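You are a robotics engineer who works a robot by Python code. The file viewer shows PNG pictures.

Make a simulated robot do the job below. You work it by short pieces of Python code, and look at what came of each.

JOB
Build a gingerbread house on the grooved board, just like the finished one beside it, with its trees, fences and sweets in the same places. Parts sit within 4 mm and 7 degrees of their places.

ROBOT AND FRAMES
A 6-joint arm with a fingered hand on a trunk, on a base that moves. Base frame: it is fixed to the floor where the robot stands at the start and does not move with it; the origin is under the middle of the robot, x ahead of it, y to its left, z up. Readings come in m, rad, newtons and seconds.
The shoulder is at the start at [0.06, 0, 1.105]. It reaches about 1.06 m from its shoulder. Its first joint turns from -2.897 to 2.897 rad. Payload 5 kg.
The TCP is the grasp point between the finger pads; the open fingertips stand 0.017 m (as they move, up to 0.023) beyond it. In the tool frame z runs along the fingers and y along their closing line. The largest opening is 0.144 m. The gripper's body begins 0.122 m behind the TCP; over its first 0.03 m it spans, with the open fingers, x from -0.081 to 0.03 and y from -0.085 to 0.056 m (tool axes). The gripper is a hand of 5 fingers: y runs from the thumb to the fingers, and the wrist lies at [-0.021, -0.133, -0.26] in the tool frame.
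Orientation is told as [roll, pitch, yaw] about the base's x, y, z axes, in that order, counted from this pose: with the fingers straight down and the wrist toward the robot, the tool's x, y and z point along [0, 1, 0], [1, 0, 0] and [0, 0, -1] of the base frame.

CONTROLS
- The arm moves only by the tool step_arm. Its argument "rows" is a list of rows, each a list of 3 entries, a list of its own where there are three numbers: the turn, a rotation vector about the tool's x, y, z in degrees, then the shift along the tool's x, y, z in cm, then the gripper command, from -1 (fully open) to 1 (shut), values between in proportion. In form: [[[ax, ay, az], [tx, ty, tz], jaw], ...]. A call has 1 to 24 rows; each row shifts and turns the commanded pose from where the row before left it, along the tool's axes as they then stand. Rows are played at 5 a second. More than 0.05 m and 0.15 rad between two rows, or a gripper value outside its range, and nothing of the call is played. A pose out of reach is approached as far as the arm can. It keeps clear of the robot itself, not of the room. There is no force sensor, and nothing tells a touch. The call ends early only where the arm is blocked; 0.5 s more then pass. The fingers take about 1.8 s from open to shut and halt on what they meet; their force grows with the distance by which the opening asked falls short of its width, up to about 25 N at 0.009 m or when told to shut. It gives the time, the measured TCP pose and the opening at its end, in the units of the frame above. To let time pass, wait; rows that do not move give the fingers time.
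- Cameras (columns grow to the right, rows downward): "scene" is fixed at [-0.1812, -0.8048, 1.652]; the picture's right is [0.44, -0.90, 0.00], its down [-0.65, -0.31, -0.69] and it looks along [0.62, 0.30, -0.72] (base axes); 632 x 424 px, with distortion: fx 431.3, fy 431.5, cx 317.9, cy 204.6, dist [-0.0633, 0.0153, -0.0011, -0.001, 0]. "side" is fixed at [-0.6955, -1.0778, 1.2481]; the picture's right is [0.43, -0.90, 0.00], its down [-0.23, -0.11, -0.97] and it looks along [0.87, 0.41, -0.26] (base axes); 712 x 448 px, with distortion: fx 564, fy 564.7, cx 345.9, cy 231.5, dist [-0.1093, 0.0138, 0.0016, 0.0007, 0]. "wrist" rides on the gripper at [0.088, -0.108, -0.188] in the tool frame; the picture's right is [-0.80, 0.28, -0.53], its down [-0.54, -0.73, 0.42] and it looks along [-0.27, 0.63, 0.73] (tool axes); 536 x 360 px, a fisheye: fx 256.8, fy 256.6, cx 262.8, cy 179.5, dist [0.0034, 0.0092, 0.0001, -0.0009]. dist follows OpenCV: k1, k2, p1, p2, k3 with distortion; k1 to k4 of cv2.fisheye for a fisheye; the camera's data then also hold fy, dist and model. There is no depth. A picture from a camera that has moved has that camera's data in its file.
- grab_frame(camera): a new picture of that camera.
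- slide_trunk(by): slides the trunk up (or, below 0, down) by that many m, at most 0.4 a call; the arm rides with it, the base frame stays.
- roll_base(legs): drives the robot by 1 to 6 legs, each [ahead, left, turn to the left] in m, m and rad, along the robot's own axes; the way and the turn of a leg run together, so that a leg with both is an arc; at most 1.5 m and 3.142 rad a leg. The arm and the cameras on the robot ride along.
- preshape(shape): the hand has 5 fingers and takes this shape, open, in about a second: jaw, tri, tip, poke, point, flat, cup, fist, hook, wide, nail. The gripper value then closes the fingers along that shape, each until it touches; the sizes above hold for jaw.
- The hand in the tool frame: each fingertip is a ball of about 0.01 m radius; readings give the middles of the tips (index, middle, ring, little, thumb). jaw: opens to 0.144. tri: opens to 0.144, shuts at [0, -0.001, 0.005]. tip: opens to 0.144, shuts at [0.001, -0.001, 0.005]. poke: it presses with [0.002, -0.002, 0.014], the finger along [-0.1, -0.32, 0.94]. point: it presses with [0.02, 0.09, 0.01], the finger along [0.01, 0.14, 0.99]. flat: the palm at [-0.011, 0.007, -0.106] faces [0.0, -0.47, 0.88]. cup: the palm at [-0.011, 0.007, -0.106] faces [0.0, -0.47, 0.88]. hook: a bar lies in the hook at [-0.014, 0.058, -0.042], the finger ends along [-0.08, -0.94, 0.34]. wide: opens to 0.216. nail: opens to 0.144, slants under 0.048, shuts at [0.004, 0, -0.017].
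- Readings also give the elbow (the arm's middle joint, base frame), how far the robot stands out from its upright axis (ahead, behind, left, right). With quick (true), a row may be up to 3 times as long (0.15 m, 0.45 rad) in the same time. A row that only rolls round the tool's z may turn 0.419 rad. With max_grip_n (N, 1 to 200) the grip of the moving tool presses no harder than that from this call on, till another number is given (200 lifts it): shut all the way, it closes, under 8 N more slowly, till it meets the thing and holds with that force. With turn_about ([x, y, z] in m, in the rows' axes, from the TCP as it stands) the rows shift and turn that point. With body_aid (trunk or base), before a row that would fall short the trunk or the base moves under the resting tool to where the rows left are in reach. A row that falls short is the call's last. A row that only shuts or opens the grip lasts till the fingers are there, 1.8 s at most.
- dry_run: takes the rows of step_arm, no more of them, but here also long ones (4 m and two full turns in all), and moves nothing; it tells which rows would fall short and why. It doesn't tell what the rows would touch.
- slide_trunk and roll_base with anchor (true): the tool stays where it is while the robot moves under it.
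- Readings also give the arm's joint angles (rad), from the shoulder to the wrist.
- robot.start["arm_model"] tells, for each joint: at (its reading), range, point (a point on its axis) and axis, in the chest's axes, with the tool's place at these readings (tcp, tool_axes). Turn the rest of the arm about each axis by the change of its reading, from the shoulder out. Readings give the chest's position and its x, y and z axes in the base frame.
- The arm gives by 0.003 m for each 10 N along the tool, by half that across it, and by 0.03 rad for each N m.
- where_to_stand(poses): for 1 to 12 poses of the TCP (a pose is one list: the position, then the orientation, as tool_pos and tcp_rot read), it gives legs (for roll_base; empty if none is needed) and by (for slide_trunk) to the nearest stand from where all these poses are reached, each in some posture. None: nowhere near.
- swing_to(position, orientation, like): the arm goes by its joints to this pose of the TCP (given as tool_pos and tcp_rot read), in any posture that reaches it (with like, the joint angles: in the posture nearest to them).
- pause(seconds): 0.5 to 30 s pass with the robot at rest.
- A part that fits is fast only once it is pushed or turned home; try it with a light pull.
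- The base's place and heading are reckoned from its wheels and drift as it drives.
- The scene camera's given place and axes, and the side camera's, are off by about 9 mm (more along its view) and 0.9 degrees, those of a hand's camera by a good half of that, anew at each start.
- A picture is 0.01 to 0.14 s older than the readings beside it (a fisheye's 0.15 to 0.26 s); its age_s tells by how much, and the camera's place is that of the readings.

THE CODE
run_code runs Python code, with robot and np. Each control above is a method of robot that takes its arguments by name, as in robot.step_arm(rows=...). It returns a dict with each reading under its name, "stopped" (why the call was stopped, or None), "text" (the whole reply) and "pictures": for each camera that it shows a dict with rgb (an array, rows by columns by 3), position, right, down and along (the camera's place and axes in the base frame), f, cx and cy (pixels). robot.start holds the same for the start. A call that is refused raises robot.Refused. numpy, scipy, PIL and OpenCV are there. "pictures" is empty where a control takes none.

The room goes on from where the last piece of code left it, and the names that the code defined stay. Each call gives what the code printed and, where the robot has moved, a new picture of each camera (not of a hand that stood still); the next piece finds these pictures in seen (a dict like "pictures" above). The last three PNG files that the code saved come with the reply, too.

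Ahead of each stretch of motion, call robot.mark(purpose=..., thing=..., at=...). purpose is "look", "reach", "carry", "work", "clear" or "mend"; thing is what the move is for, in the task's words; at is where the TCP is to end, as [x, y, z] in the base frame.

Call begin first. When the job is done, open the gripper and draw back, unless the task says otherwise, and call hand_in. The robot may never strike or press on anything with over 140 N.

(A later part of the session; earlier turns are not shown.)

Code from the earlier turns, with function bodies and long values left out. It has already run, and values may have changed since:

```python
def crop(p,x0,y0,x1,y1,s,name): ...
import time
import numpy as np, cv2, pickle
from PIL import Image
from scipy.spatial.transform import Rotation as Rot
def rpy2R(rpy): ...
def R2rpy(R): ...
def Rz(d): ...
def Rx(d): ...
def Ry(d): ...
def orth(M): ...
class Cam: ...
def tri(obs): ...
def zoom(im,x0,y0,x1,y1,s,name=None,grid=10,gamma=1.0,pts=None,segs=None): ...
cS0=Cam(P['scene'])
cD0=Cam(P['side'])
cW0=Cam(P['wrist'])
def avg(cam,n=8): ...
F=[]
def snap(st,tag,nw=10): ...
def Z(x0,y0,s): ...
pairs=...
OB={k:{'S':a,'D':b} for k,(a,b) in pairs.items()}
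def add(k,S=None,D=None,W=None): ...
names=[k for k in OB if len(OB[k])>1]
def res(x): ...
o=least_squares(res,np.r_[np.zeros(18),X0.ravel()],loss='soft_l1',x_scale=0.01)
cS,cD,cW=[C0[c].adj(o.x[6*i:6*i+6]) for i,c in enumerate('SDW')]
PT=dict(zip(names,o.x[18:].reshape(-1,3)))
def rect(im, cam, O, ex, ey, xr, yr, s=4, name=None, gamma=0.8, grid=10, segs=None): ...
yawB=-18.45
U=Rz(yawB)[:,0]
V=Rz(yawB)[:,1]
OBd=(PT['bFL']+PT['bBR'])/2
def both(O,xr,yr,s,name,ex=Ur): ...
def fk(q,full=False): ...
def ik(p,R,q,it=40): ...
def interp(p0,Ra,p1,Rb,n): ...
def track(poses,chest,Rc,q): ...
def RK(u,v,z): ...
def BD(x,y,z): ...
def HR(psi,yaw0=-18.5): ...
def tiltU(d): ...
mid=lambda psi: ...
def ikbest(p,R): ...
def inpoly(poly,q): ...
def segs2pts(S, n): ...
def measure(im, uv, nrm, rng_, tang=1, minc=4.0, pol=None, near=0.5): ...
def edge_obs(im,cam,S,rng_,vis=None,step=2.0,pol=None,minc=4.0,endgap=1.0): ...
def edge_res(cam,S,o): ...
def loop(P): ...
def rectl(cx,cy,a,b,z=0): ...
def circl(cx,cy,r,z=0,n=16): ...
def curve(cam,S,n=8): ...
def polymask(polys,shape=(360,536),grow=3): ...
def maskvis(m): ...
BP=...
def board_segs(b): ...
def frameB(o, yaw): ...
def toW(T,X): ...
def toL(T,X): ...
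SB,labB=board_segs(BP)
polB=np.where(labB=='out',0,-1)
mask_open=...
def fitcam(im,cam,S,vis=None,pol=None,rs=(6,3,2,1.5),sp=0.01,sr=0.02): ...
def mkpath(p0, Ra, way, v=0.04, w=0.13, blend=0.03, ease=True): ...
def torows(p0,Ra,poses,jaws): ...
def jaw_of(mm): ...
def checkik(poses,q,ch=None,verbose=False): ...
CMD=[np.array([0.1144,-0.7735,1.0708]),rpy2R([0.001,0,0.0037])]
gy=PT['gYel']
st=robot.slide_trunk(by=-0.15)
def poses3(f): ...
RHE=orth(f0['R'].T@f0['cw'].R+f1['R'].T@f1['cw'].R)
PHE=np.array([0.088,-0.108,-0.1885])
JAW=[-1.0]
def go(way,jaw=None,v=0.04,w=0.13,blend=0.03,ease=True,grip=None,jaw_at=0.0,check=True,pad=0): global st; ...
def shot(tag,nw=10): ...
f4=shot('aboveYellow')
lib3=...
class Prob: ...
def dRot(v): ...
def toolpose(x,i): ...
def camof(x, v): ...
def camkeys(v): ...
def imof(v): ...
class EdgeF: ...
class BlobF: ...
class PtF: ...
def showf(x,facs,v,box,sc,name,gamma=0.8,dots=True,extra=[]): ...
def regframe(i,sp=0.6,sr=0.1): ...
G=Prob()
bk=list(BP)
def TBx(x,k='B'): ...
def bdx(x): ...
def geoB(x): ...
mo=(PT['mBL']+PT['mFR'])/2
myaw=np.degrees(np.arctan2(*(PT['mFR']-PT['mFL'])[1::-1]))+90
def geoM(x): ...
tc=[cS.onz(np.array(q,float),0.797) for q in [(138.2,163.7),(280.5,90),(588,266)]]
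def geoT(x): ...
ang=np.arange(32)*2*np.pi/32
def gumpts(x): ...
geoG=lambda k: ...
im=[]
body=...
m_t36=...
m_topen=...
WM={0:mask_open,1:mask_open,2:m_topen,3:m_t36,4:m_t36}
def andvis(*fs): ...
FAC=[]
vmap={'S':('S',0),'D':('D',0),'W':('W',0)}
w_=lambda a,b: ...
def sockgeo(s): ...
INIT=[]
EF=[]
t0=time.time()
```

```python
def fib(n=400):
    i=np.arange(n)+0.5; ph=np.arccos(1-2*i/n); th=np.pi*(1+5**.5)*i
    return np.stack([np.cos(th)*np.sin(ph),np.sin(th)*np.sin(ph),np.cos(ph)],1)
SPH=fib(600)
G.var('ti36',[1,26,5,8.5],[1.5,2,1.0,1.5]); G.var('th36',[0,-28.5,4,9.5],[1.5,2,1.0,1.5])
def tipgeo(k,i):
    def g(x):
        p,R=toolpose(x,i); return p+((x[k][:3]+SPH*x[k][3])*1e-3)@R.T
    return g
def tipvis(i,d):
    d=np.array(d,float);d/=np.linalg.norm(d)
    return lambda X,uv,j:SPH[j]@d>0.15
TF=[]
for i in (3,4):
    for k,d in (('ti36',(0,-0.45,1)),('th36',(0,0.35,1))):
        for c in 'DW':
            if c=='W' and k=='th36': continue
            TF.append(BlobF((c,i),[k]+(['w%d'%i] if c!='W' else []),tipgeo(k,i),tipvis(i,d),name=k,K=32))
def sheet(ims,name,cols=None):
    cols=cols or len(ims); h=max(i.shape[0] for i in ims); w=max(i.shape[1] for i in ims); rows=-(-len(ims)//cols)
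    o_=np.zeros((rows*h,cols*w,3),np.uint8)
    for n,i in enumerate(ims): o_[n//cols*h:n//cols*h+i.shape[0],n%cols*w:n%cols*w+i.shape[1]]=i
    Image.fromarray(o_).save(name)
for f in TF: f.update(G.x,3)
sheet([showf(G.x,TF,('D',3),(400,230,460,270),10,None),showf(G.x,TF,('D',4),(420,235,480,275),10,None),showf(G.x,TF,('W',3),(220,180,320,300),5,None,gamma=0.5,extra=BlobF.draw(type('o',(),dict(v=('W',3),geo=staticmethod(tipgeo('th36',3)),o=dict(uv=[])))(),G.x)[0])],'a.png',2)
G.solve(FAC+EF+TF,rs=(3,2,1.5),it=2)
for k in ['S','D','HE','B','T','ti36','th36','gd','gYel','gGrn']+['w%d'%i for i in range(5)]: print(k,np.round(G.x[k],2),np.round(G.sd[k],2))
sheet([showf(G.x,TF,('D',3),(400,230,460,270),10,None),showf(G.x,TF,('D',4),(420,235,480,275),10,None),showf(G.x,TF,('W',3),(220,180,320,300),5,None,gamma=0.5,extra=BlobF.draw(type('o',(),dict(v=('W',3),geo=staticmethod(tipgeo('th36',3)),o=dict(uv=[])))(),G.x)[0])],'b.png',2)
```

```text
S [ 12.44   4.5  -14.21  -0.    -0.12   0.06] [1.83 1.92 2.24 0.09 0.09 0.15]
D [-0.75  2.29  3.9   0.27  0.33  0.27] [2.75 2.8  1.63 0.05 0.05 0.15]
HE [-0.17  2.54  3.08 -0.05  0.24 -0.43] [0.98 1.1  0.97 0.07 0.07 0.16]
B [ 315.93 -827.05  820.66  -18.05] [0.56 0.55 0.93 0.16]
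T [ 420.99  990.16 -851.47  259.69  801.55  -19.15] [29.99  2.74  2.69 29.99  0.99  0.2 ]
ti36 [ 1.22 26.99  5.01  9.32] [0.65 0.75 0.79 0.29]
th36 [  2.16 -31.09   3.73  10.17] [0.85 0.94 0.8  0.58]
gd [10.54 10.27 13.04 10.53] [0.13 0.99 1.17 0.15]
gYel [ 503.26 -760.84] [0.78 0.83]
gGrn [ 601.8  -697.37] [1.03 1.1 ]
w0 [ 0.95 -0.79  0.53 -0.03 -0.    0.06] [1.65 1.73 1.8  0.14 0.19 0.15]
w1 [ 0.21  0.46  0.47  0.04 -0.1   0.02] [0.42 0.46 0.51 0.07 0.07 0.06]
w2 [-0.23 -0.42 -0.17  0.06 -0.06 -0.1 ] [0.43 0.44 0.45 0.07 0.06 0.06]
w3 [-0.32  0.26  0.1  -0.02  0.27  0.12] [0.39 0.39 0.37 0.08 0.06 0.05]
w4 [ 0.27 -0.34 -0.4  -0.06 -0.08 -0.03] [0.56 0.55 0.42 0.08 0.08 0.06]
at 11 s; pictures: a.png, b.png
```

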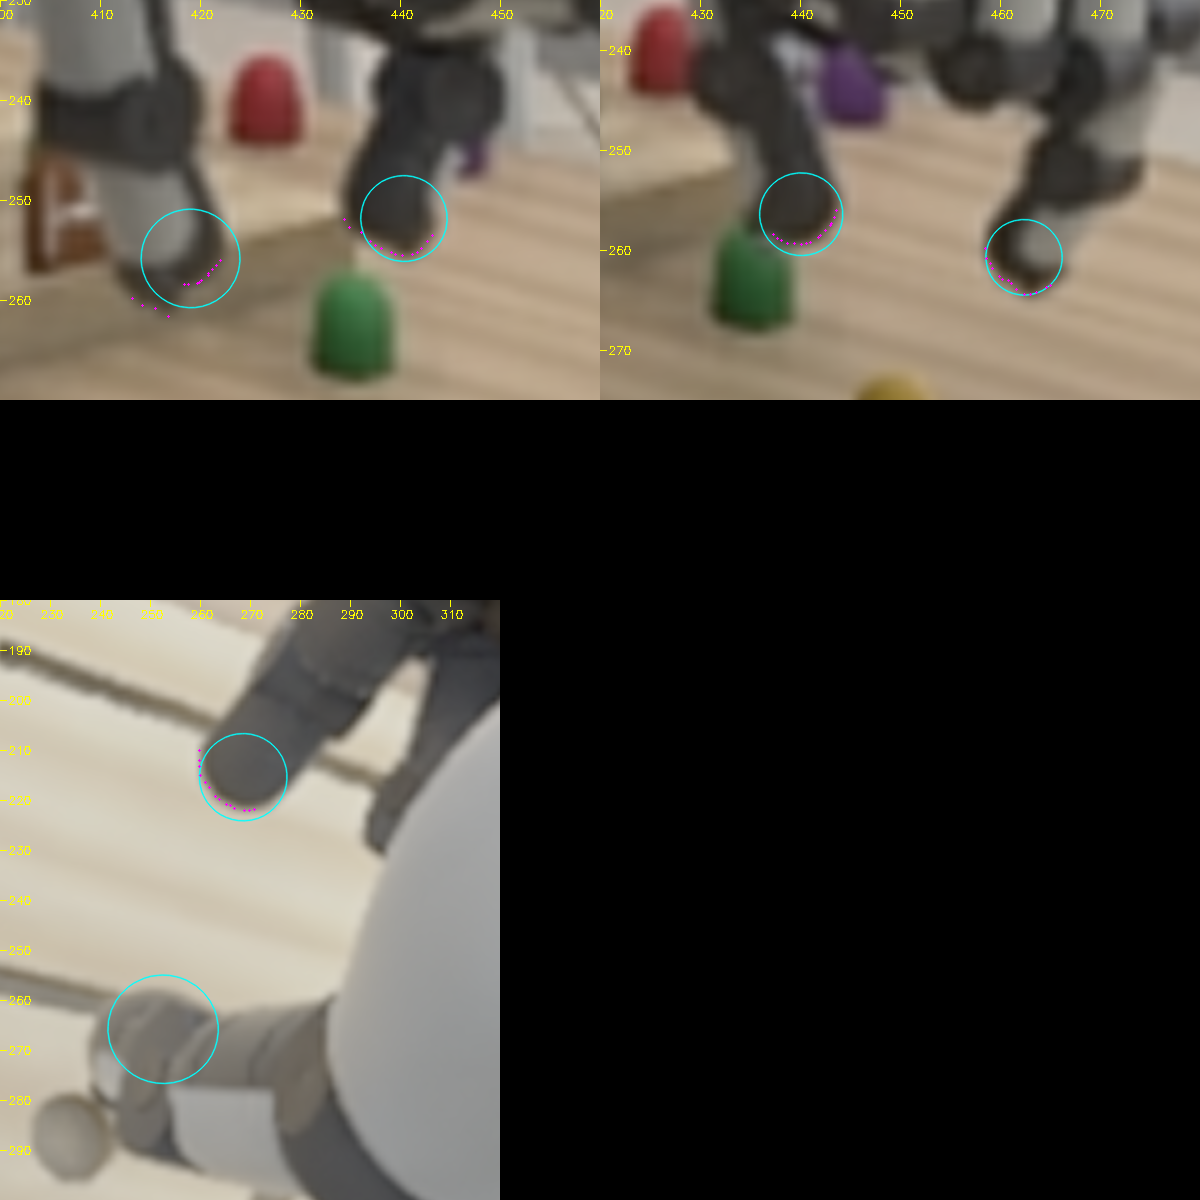

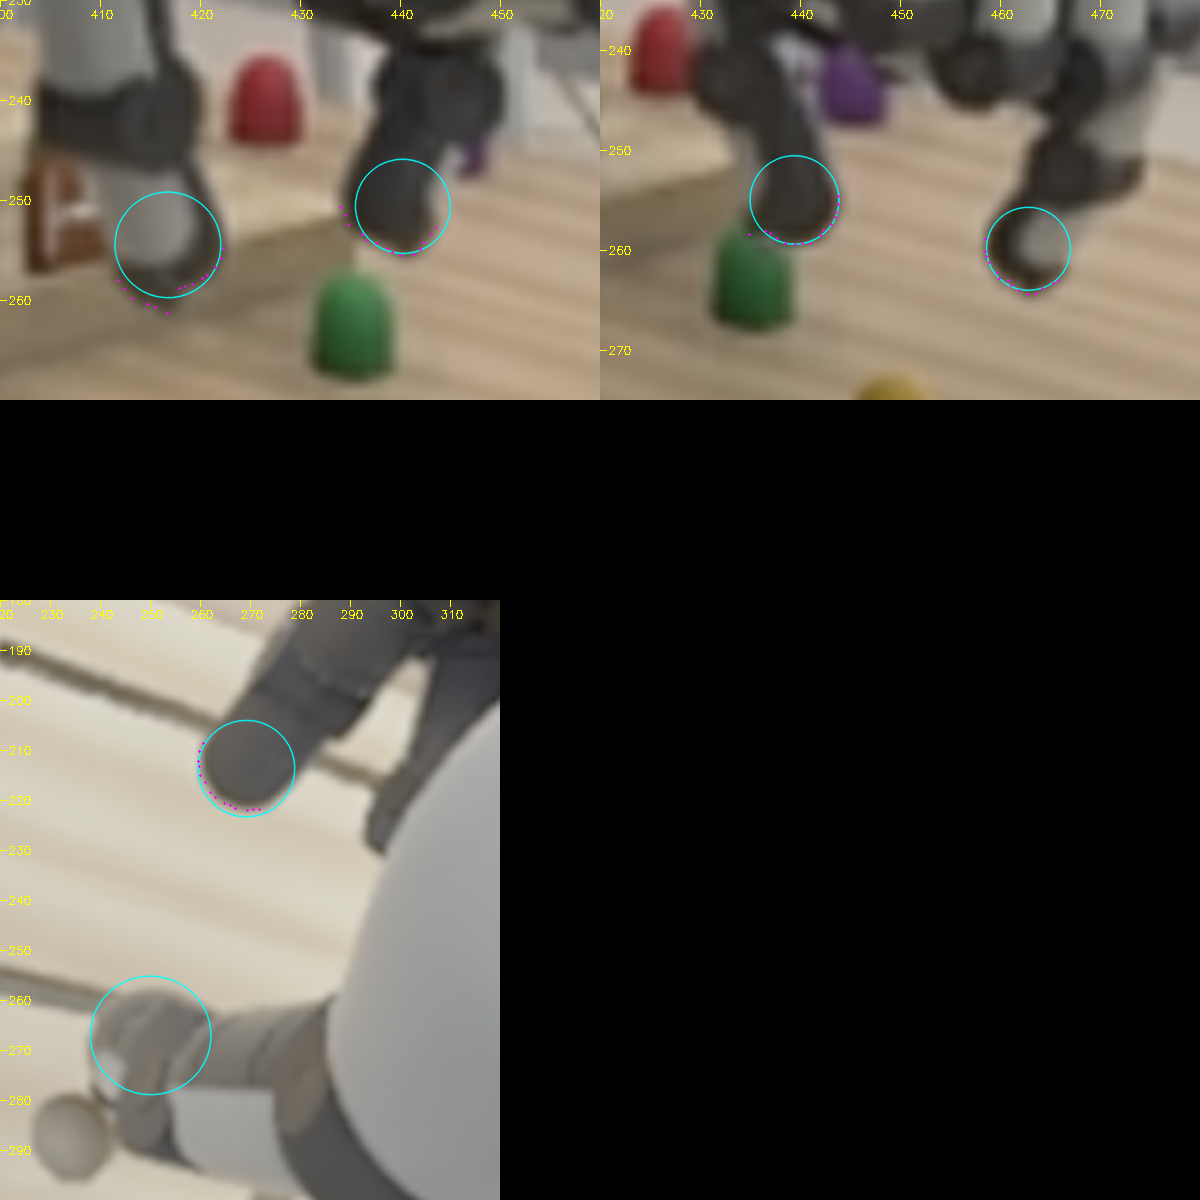

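```python
OFF=[np.zeros(3),np.eye(3)]
def setoff(i):
    p,R=toolpose(G.x,i); c=F[i]['cmd']; OFF[0]=p-c[0]; OFF[1]=R@c[1].T
    print('true-cmd',np.round(OFF[0]*1e3,2),np.round(np.degrees(Rot.from_matrix(OFF[1]).as_rotvec()),2))
def T2C(p,R): return (np.array(p)-OFF[0],OFF[1].T@R)
def pinch(P_,R,off=(1.0,-1.0,4.5)): return np.array(P_)-R@np.array(off)*1e-3, R
for i in range(1,5): setoff(i)
def gpos(k,h=14): return np.r_[G.x[k],G.x['T'][4]+h]*1e-3
Rg=HR(-80)
tg=pinch(gpos('gYel'),Rg)
robot.mark(purpose='reach',thing='yellow sweet',at=list(tg[0]))
go([T2C(tg[0]+[0,0,0.025],Rg),T2C(*tg)],v=0.018,blend=0.008)
def grip(n,j=1.0):
    global st
    st=robot.step_arm(rows=[[[0,0,0],[0,0,0],float(j)]],max_grip_n=n); JAW[0]=j
    print('t %.1f width %.1f'%(st['t'],st['width']*1e3),st['stopped'],'tips',np.round(np.array(st['fingertips'])[[0,1,4]]*1e3,1).tolist())
f=shot('aroundYellow')
zoom(f['wrist'],200,170,330,300,6,'a.png',gamma=0.7,pts=[cW0.at(PHE+G.x['HE'][:3]*1e-3,dRot(G.x['HE'][3:])@RHE).proj(np.array([1,-1,4.5])*1e-3)])
zoom(f['side'],420,240,490,300,10,'b.png',gamma=0.7)
```

```text
true-cmd [0.04 0.5  0.08] [ 0.15 -0.11 -0.01]
true-cmd [0.17 0.48 1.09] [ 0.05 -0.03 -0.08]
true-cmd [1.18 2.21 0.48] [0.16 0.17 0.14]
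true-cmd [ 0.86  1.03 -0.4 ] [0.16 0.07 0.13]
t 12.1 rows 4 read-cmd mm [ 0.6 -1.1 -0.1] deg [-0.07  0.11 -0.15] width 34.9 trunk [-0.364, 0.226]
at 12 s; pictures: scene, wrist, side, a.png, b.png
```

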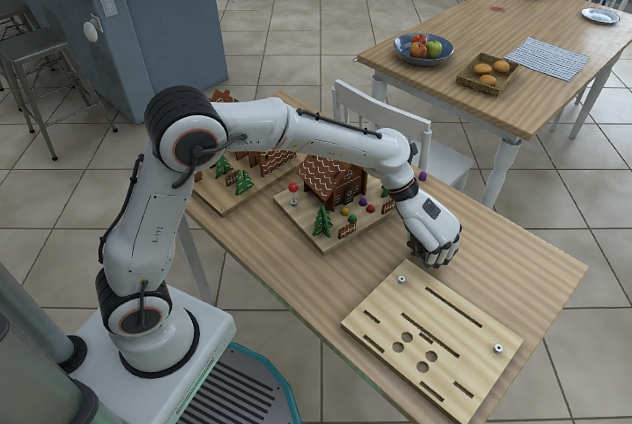

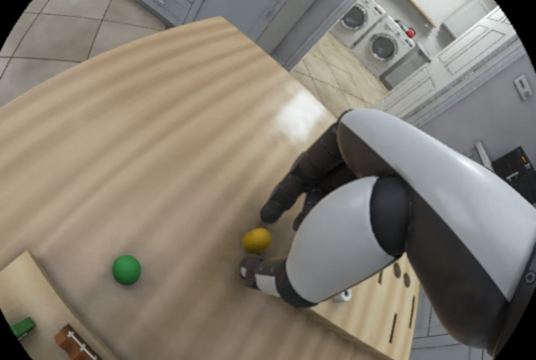

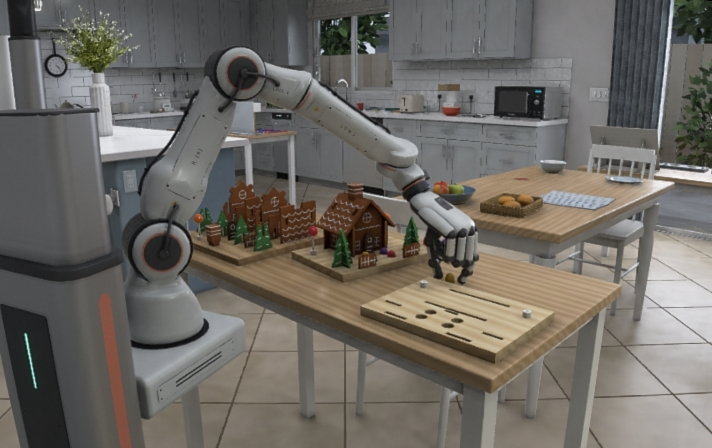

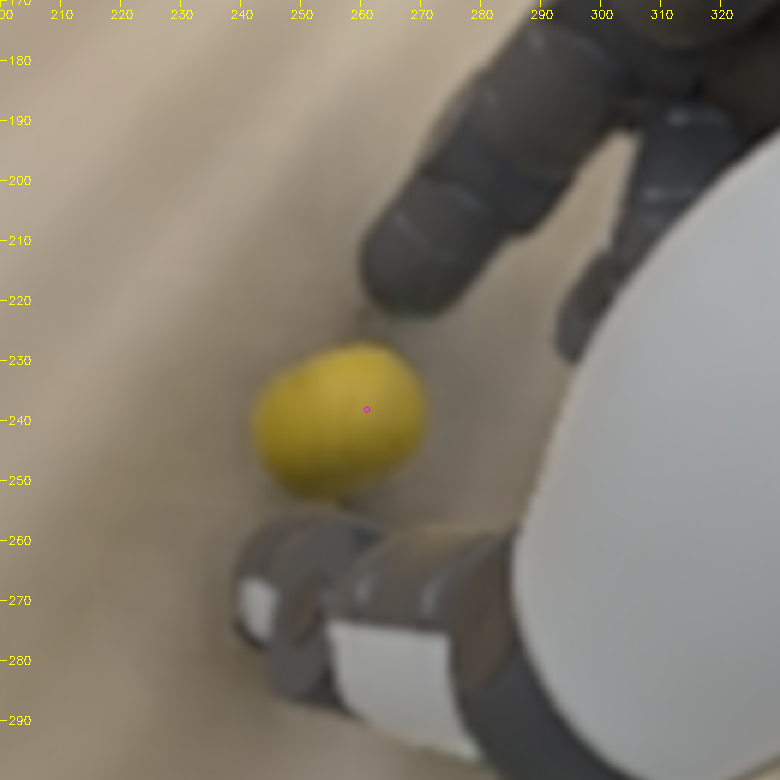

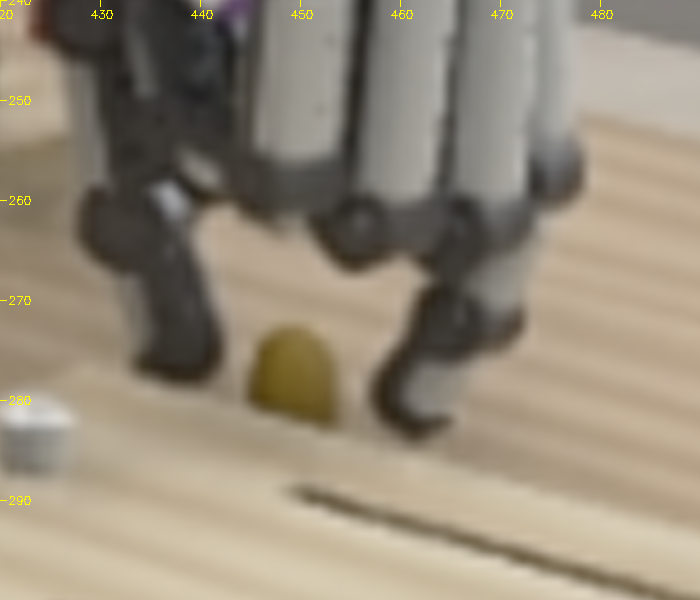

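```python
i=5; regframe(i); WM[i]=m_t36; v=('W',i); vis=maskvis(m_t36)
NEW=[EdgeF(v,['B','bd'],geoB,andvis(vis,lambda X,uv,idx:(idx>=4)|(idx==3)),pol=polB,name='board'),BlobF(v,['gYel','T','gd'],geoG('gYel'),vis,name='gYel'),BlobF(v,['gGrn','T','gd'],geoG('gGrn'),vis,name='gGrn'),
 EdgeF(v,['T'],geoT,andvis(vis,lambda X,uv,idx:(idx==1)&(X@V<-0.45)|(idx==0)&(X@U>0.72)),name='table',sig=0.4,gain=0.1,step=3)]
G.solve(NEW,free=['w5'],rs=(3,2,1.5))
EF+=NEW
G.solve(FAC+EF+TF,rs=(1.5,),it=2)
for k in ['HE','B','T','gd','gYel','gGrn','w4','w5']: print(k,np.round(G.x[k],2),np.round(G.sd[k],2))
for j in (3,4,5): setoff(j)
p,R=toolpose(G.x,5); print('sweet in tool',R.T@(gpos('gYel')-p)*1e3)
showf(G.x,EF,v,(100,200,430,360),4,'a.png')
```

```text
HE [-0.25  2.62  3.2  -0.05  0.27 -0.42] [0.94 1.05 0.96 0.06 0.06 0.15]
B [ 315.92 -827.04  820.54  -18.06] [0.49 0.48 0.89 0.15]
T [ 420.95  989.66 -851.38  259.56  801.57  -19.14] [29.99  2.54  2.44 29.99  0.94  0.19]
gd [10.62 10.89 12.3  10.47] [0.1  0.88 1.07 0.12]
gYel [ 503.23 -760.95] [0.7  0.74]
gGrn [ 601.62 -697.38] [0.93 1.02]
w4 [ 0.14 -0.3  -0.48 -0.06 -0.05 -0.02] [0.41 0.41 0.35 0.07 0.07 0.05]
w5 [ 0.13 -0.04  0.04 -0.03 -0.08 -0.03] [0.41 0.41 0.38 0.07 0.07 0.05]
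true-cmd [1.18 2.23 0.46] [0.15 0.19 0.15]
true-cmd [ 0.73  1.07 -0.48] [0.16 0.1  0.13]
true-cmd [-0.15 -0.35 -0.49] [-0.05 -0.04 -0.18]
sweet in tool [ 1.7519 -2.4193  4.3819]
at 12 s; pictures: a.png
```

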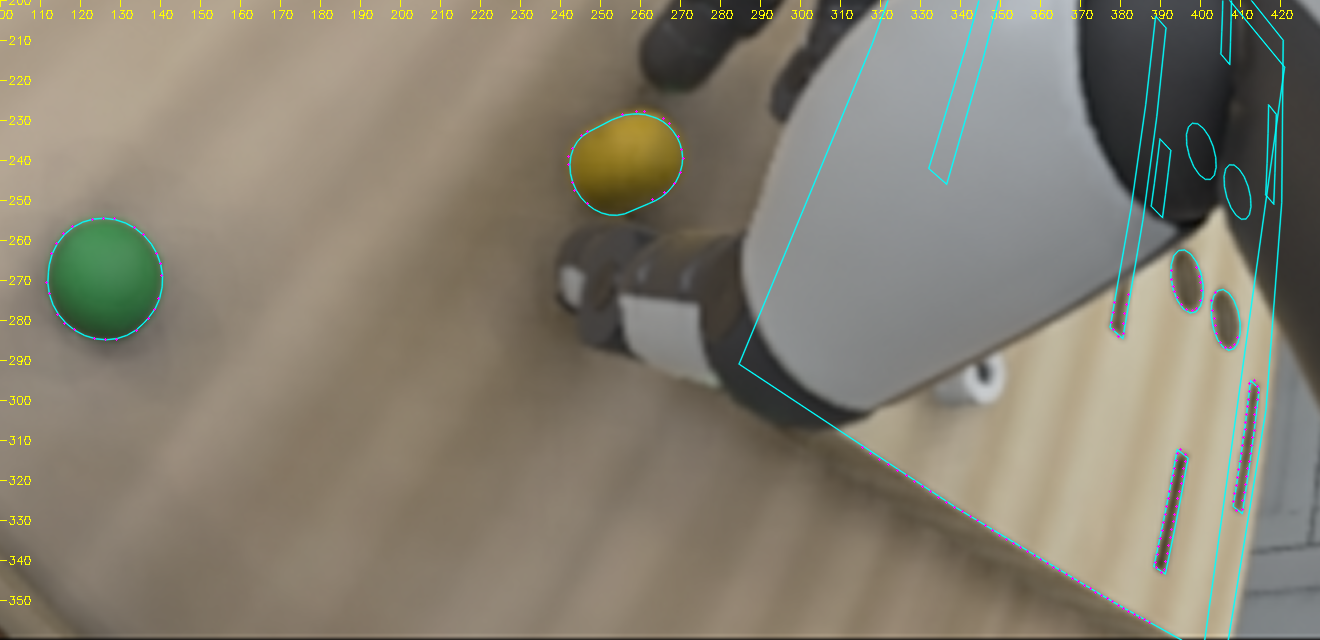

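```python
grip(8)
f=shot('gripYellow')
zoom(f['wrist'],200,170,330,300,6,'a.png',gamma=0.7)
zoom(f['side'],420,240,490,300,10,'b.png',gamma=0.7)
print(np.array(st['tool_pos'])-CMD[0])
```

```text
t 13.8 width 15.9 None tips [[0.5, 16.2, 6.4], [-11.9, -6.1, -75.5], [-0.3, -18.8, 3.9]]
[ 0.0009 -0.0007 -0.0005]
at 14 s; pictures: scene, wrist, side, a.png, b.png
```

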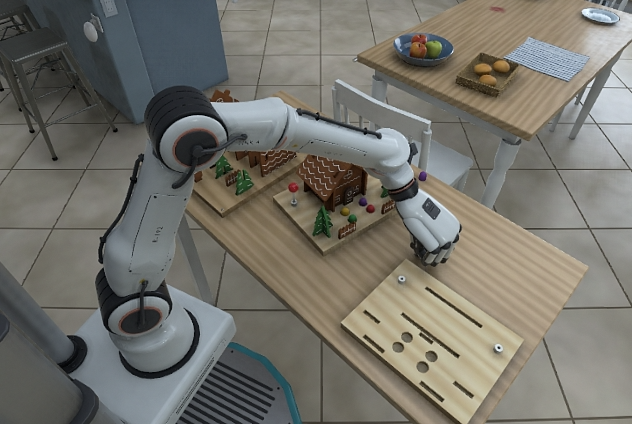

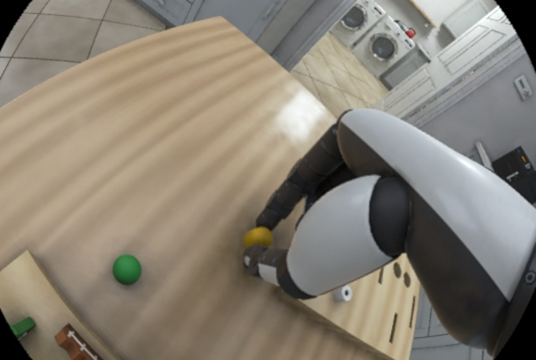

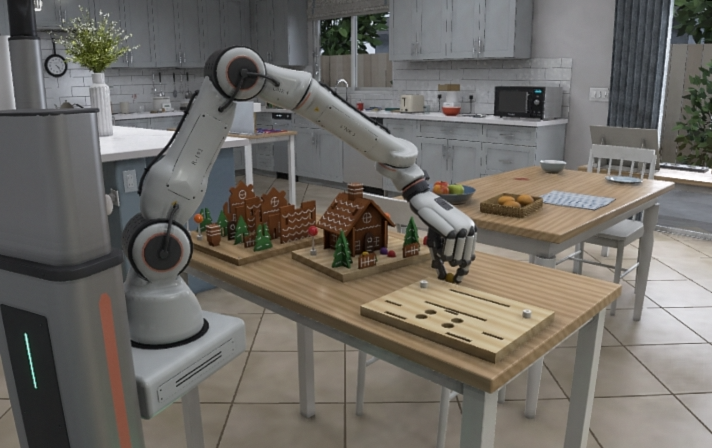

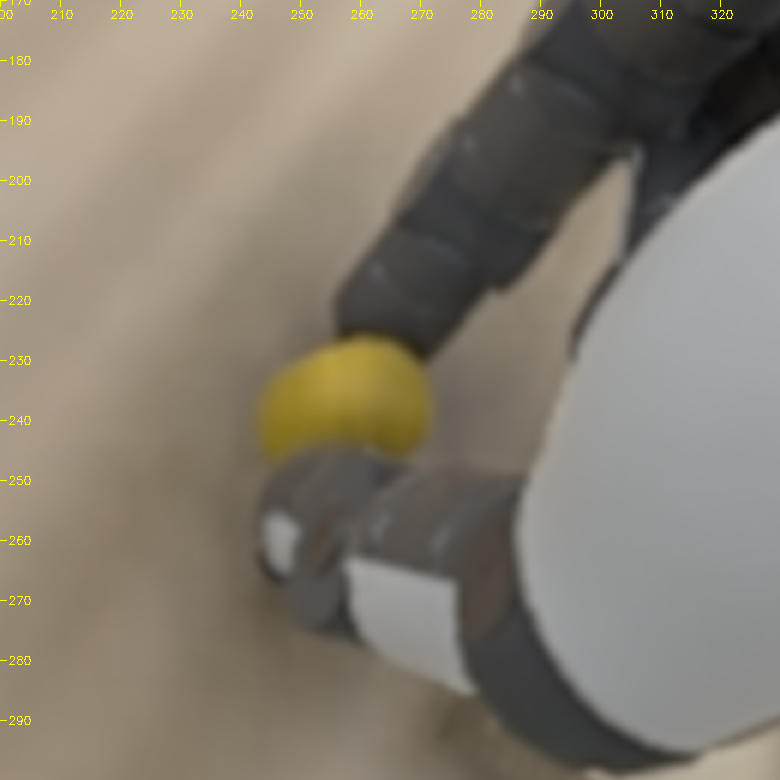

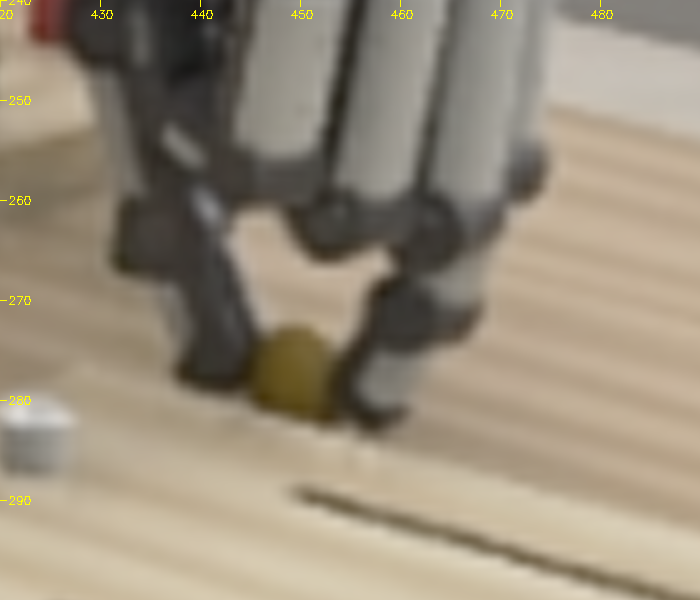

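```python
def BW(x,y,z): return toW(TBx(G.x),[x,y,z])
def HB(psi): return HR(psi,G.x['B'][3])
b=bdx(G.x)
OFF[0]=np.array([0.0004,0.0003,-0.0003]); OFF[1]=np.eye(3)
Rp=HB(-88); tg=pinch(BW(-b['hx'],b['h1'],14+8),Rp,(1.5,-1.0,4.5))
robot.mark(purpose='carry',thing='yellow sweet',at=list(tg[0]-[0,0,0.01]))
go([(CMD[0]+[0,0,0.05],CMD[1]),T2C(tg[0]+[0,0,0.025],Rp),T2C(*tg)],v=0.035,blend=0.02)
f=shot('yellowOverHole')
zoom(f['wrist'],100,120,420,360,4,'a.png',gamma=0.7)
zoom(f['side'],400,270,470,330,10,'b.png',gamma=0.7)
zoom(f['scene'],370,290,450,370,10,'c.png',gamma=0.7)
```

```text
t 16.2 rows 10 read-cmd mm [ 1.1  1.1 -1.1] deg [ 0.04 -0.07 -0.05] width 15.8 trunk [-0.364, 0.226]
at 16 s; pictures: scene, wrist, side, a.png, b.png, c.png
```

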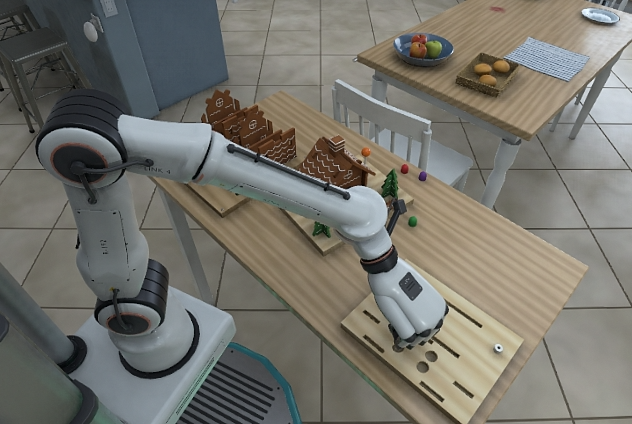

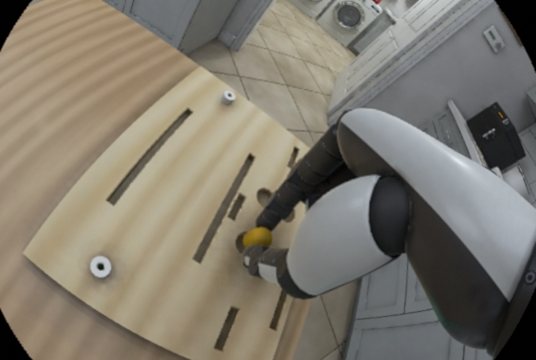

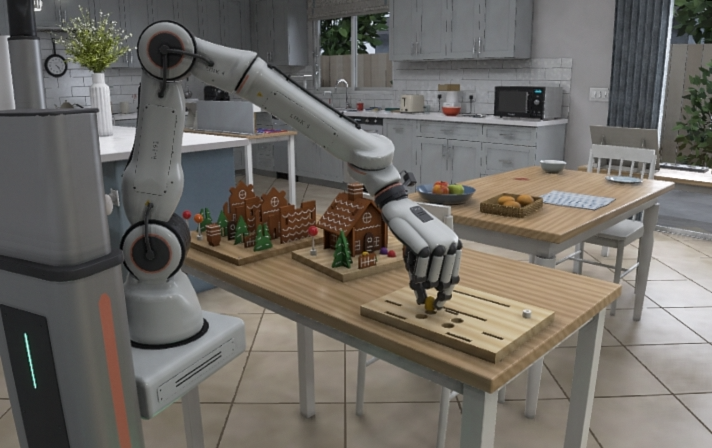

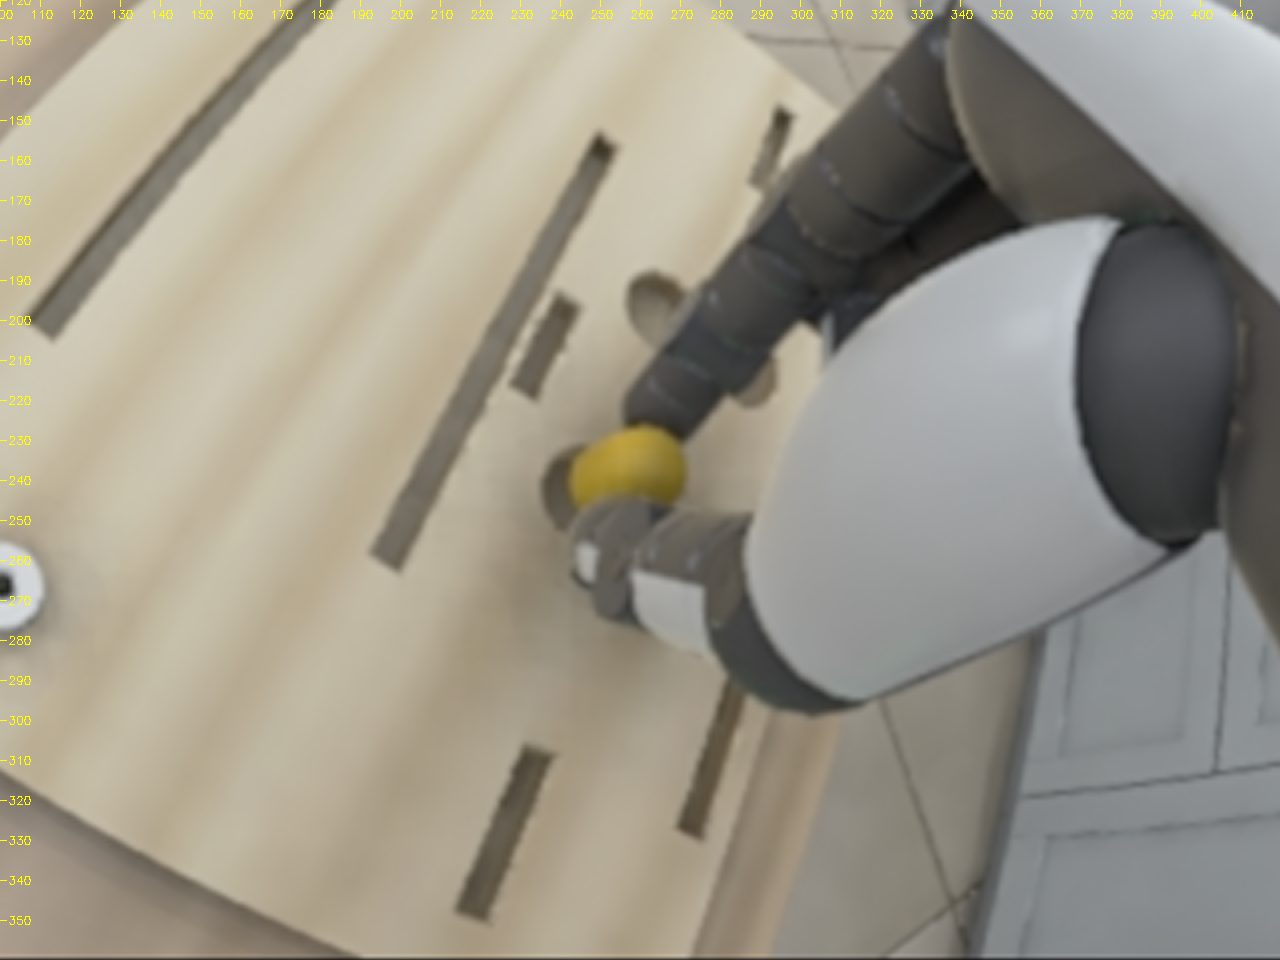

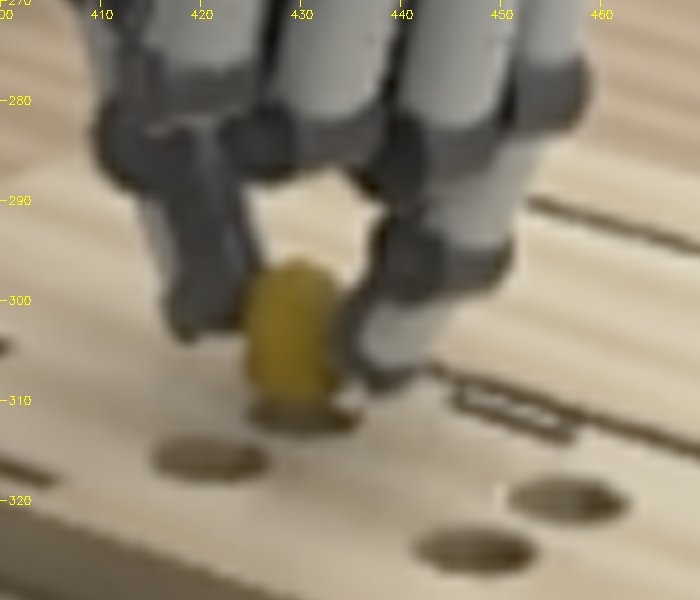

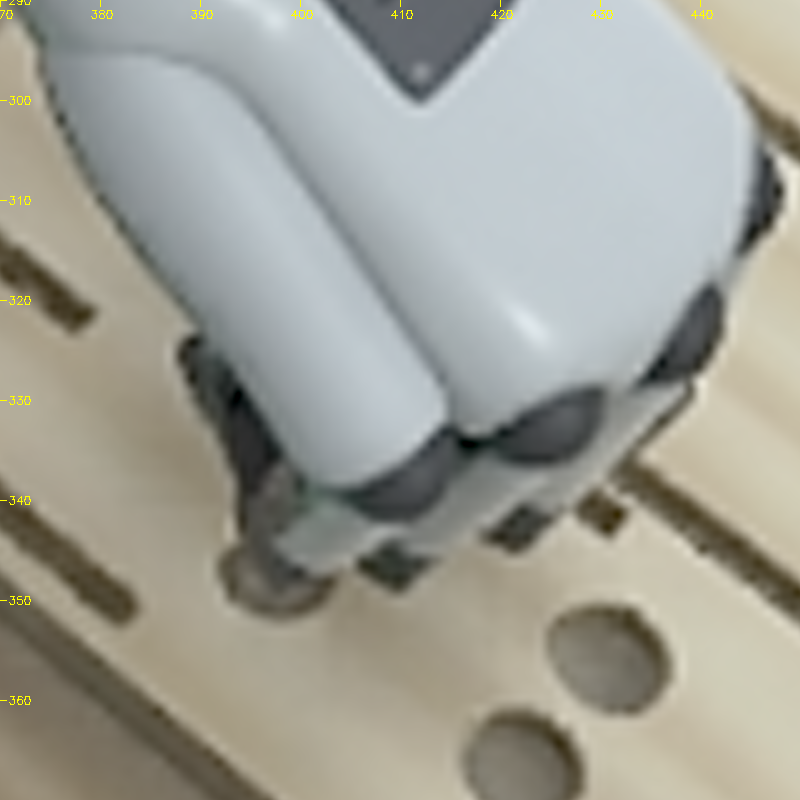

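```python
body2=np.array([(337,118),(350,108),(375,110),(420,132),(536,207),(536,360),(450,360),(402,257),(316,297),(298,299),(278,285),(286,248),(293,228),(300,200),(318,160)])
th_g=np.array([(242,262),(244,250),(253,243),(290,246),(290,290),(250,276)]); ix_g=np.array([(255,222),(270,197),(302,153),(337,118),(345,180),(300,200),(272,232),(260,228)])
m_g=polymask([body2,th_g,ix_g]); m_gth=polymask([body2,th_g],grow=2)
gum_held=np.array([(241,240),(248,229),(262,224),(273,232),(273,246),(244,250)])
def heldT(x,k,i):
    p,R=toolpose(x,i); v=x[k]; return p+R@v[:3]*1e-3, R@dRot(v[3:])
FLIP=np.diag([1,-1,-1.])
def geoHG(k,i):
    def g(x):
        p,R=heldT(x,k,i); return p+((gumpts(x)-[0,0,14])*1e-3)@(R@FLIP).T
    return g
def sockblob(s):
    def g(x):
        b=bdx(x); return toW(TBx(x),circl(s*b['sx'],b['sy'],b['sr'],b['sh'],24))
    return g
def boardfacs(i,mask,extra=None,sock=True):
    v=('W',i); vis=maskvis(mask)
    if extra is not None: vis=andvis(vis,extra)
    return [EdgeF(v,['B','bd'],geoB,vis,pol=polB,name='board')]
def stats(fs): print([(f.v,f.name,len(f.res(G.x)),round(float(np.sqrt(np.mean(f.res(G.x)**2))*f.sig),2)) for f in fs if len(f.res(G.x))])
i=len(F)-1; regframe(i); v=('W',i)
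NEW=boardfacs(i,m_g|polymask([gum_held]),lambda X,uv,idx:idx>=2)+[EdgeF(v,['B','bd'],sockblob(-1),None,name='sock')]
G.solve(NEW[:1],free=['w%d'%i],rs=(3,2,1.5)); EF+=NEW
G.solve(FAC+EF+TF,rs=(1.5,1.5),it=2)
for k in ['HE','B','w%d'%i]: print(k,np.round(G.x[k],2),np.round(G.sd[k],2))
print({k:round(float(v),2) for k,v in bdx(G.x).items()})
G.var('h',[1.5,-1,4.5,0,0,0],[1.5,1.5,0.7,3,3,1e-6])
HF=[BlobF(v,['h','gd'],geoHG('h',i),maskvis(m_gth),name='held'),BlobF(('D',i),['h','gd','w%d'%i],geoHG('h',i),lambda X,uv,j:(uv[:,1]<300)|(uv[:,1]>305.5)&(uv[:,0]<429),name='held')]
G.solve(HF,free=['h'],rs=(2,1.5)); print(G.x['h'],G.sd['h']); stats(NEW+HF); setoff(i)
p,R=heldT(G.x,'h',i); print('base of sweet in board',toL(TBx(G.x),p+R[:,2]*0.014),'centre',toL(TBx(G.x),p))
showf(G.x,NEW+HF,v,(80,100,330,360),4.5,'a.png'); showf(G.x,HF,('D',i),(400,280,470,330),10,'b.png',extra=curve(camof(G.x,('D',i)),geoB(G.x)))
```

```text
HE [-0.99  4.17  2.95  0.06  0.37 -0.34] [0.71 0.73 0.91 0.05 0.06 0.12]
B [ 316.14 -827.47  819.99  -18.15] [0.39 0.38 0.88 0.12]
w7 [-0.93 -0.05  2.85  0.02 -0.19  0.03] [0.47 0.46 0.31 0.07 0.08 0.05]
{'W': 150.36, 'D': 115.36, 'yb': 80.06, 'yf': -9.77, 'gl': 70.68, 'gw': 3.95, 'yd': -20.86, 'dl': 15.61, 'hx': 30.07, 'h1': -46.01, 'h2': -76.14, 'hr': 11.6, 'tx': 112.26, 'ty': -59.91, 'tl': 20.79, 'fx': 70.03, 'fy': -104.06, 'fl': 25.7, 'sx': 120.12, 'sy': 55.07, 'sr': 7.98, 'sh': 12.25, 'th': 20.0}
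[0.3349 0.99   5.3984 3.0108 2.7671 0.    ] [0.2754 0.27   0.294  2.2826 1.8269 0.    ]
[(('W', 7), 'board', 643, 0.19), (('W', 7), 'sock', 24, 0.09), (('W', 7), 'held', 15, 0.41), (('D', 7), 'held', 17, 0.42)]
true-cmd [-0.03  0.62  1.82] [ 0.01 -0.22  0.02]
base of sweet in board [-29.2584 -47.6755   9.8068] centre [-28.4803 -48.3728  23.7678]
at 16 s; pictures: a.png, b.png
```

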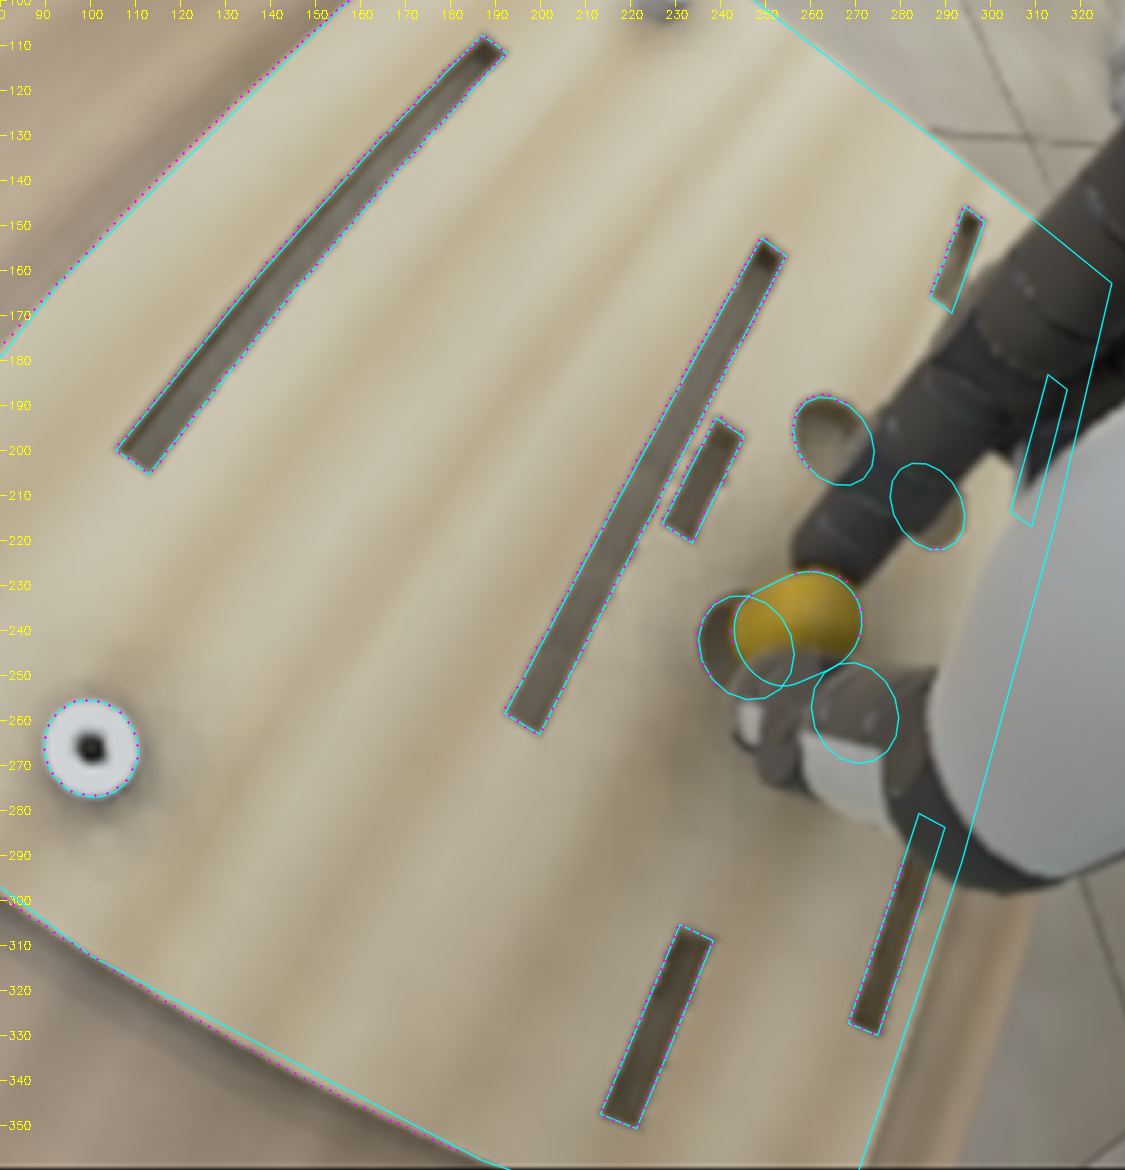

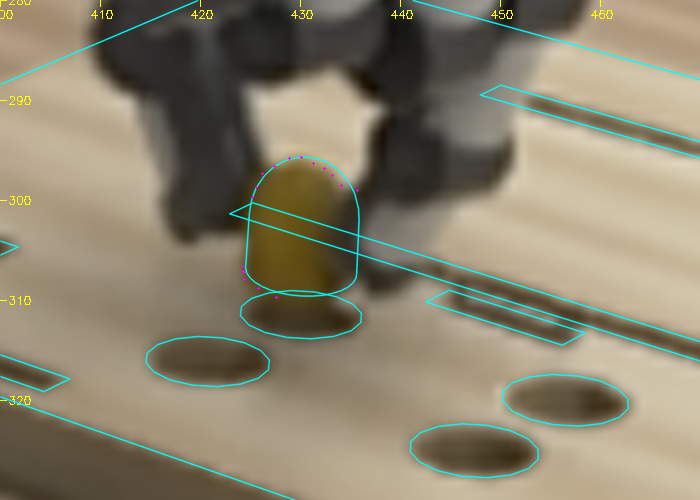

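```python
import copy
GAM={'W':1.0,'S':1.0,'D':1.0}; _ic={}
def imof_raw(v): return F[v[1]][{'S':'scene','D':'side','W':'wrist'}[v[0]]]
def imof(v):
    g=GAM[v[0]]
    if g==1: return imof_raw(v)
    k=(v,g)
    if k not in _ic: _ic[k]=((imof_raw(v)/255)**g*255).astype(np.float32)
    return _ic[k]
def showf(x,facs,v,box,sc,name,gamma=0.8,dots=True,extra=[]):
    sg=list(extra);pt=[]
    for f in facs:
        if f.v==v: a,b=f.draw(x);sg+=a;pt+=list(b)
    c=zoom(imof_raw(v),*box,sc,None,grid=10 if sc>3 else 20,gamma=gamma,segs=sg)
    if dots:
        for p in pt: cv2.circle(c,(int((p[0]-box[0])*sc),int((p[1]-box[1])*sc)),1,(255,0,255),-1)
    if name: Image.fromarray(c).save(name)
    return c
for f in [f for f in EF if f.name=='board']:
    out=[]
    for g in (1.0,2.2):
        GAM[f.v[0]]=g; f.update(G.x,1.5); r=f.res(G.x)*f.sig/np.maximum(f.o['w'],1e-3); lab=labB[f.o['idx']]
        out.append([round(float(np.median(r[np.isin(lab,L)])),2) if np.isin(lab,L).any() else None for L in (['out'],['gb','gf'],['fL','fR','tL','tR'],['h1L','h1R','h2L','h2R'])])
    GAM[f.v[0]]=1.0
    print(f.v,out)
```

```text
('S', 0) [[-0.03, 0.01, 0.08, 0.1], [-0.09, 0.2, 0.28, 0.29]]
('D', 0) [[0.0, None, None, -0.16], [-0.1, None, None, 0.07]]
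('W', 1) [[0.02, -0.16, -0.18, -0.07], [-0.23, 0.2, 0.24, 0.23]]
('W', 2) [[0.03, -0.14, -0.24, -0.02], [-0.21, 0.24, 0.33, 0.34]]
('W', 3) [[0.03, 0.01, 0.09, 0.06], [-0.1, 0.41, 0.37, 0.34]]
('W', 4) [[0.01, None, -0.22, -0.16], [-0.21, None, 0.06, 0.09]]
('W', 5) [[0.06, -0.34, -0.23, -0.21], [-0.14, -0.06, -0.09, 0.08]]
('W', 7) [[-0.02, 0.12, -0.06, 0.09], [-0.16, 0.45, 0.25, 0.49]]
at 16 s; pictures: none, as the robot has not moved
```

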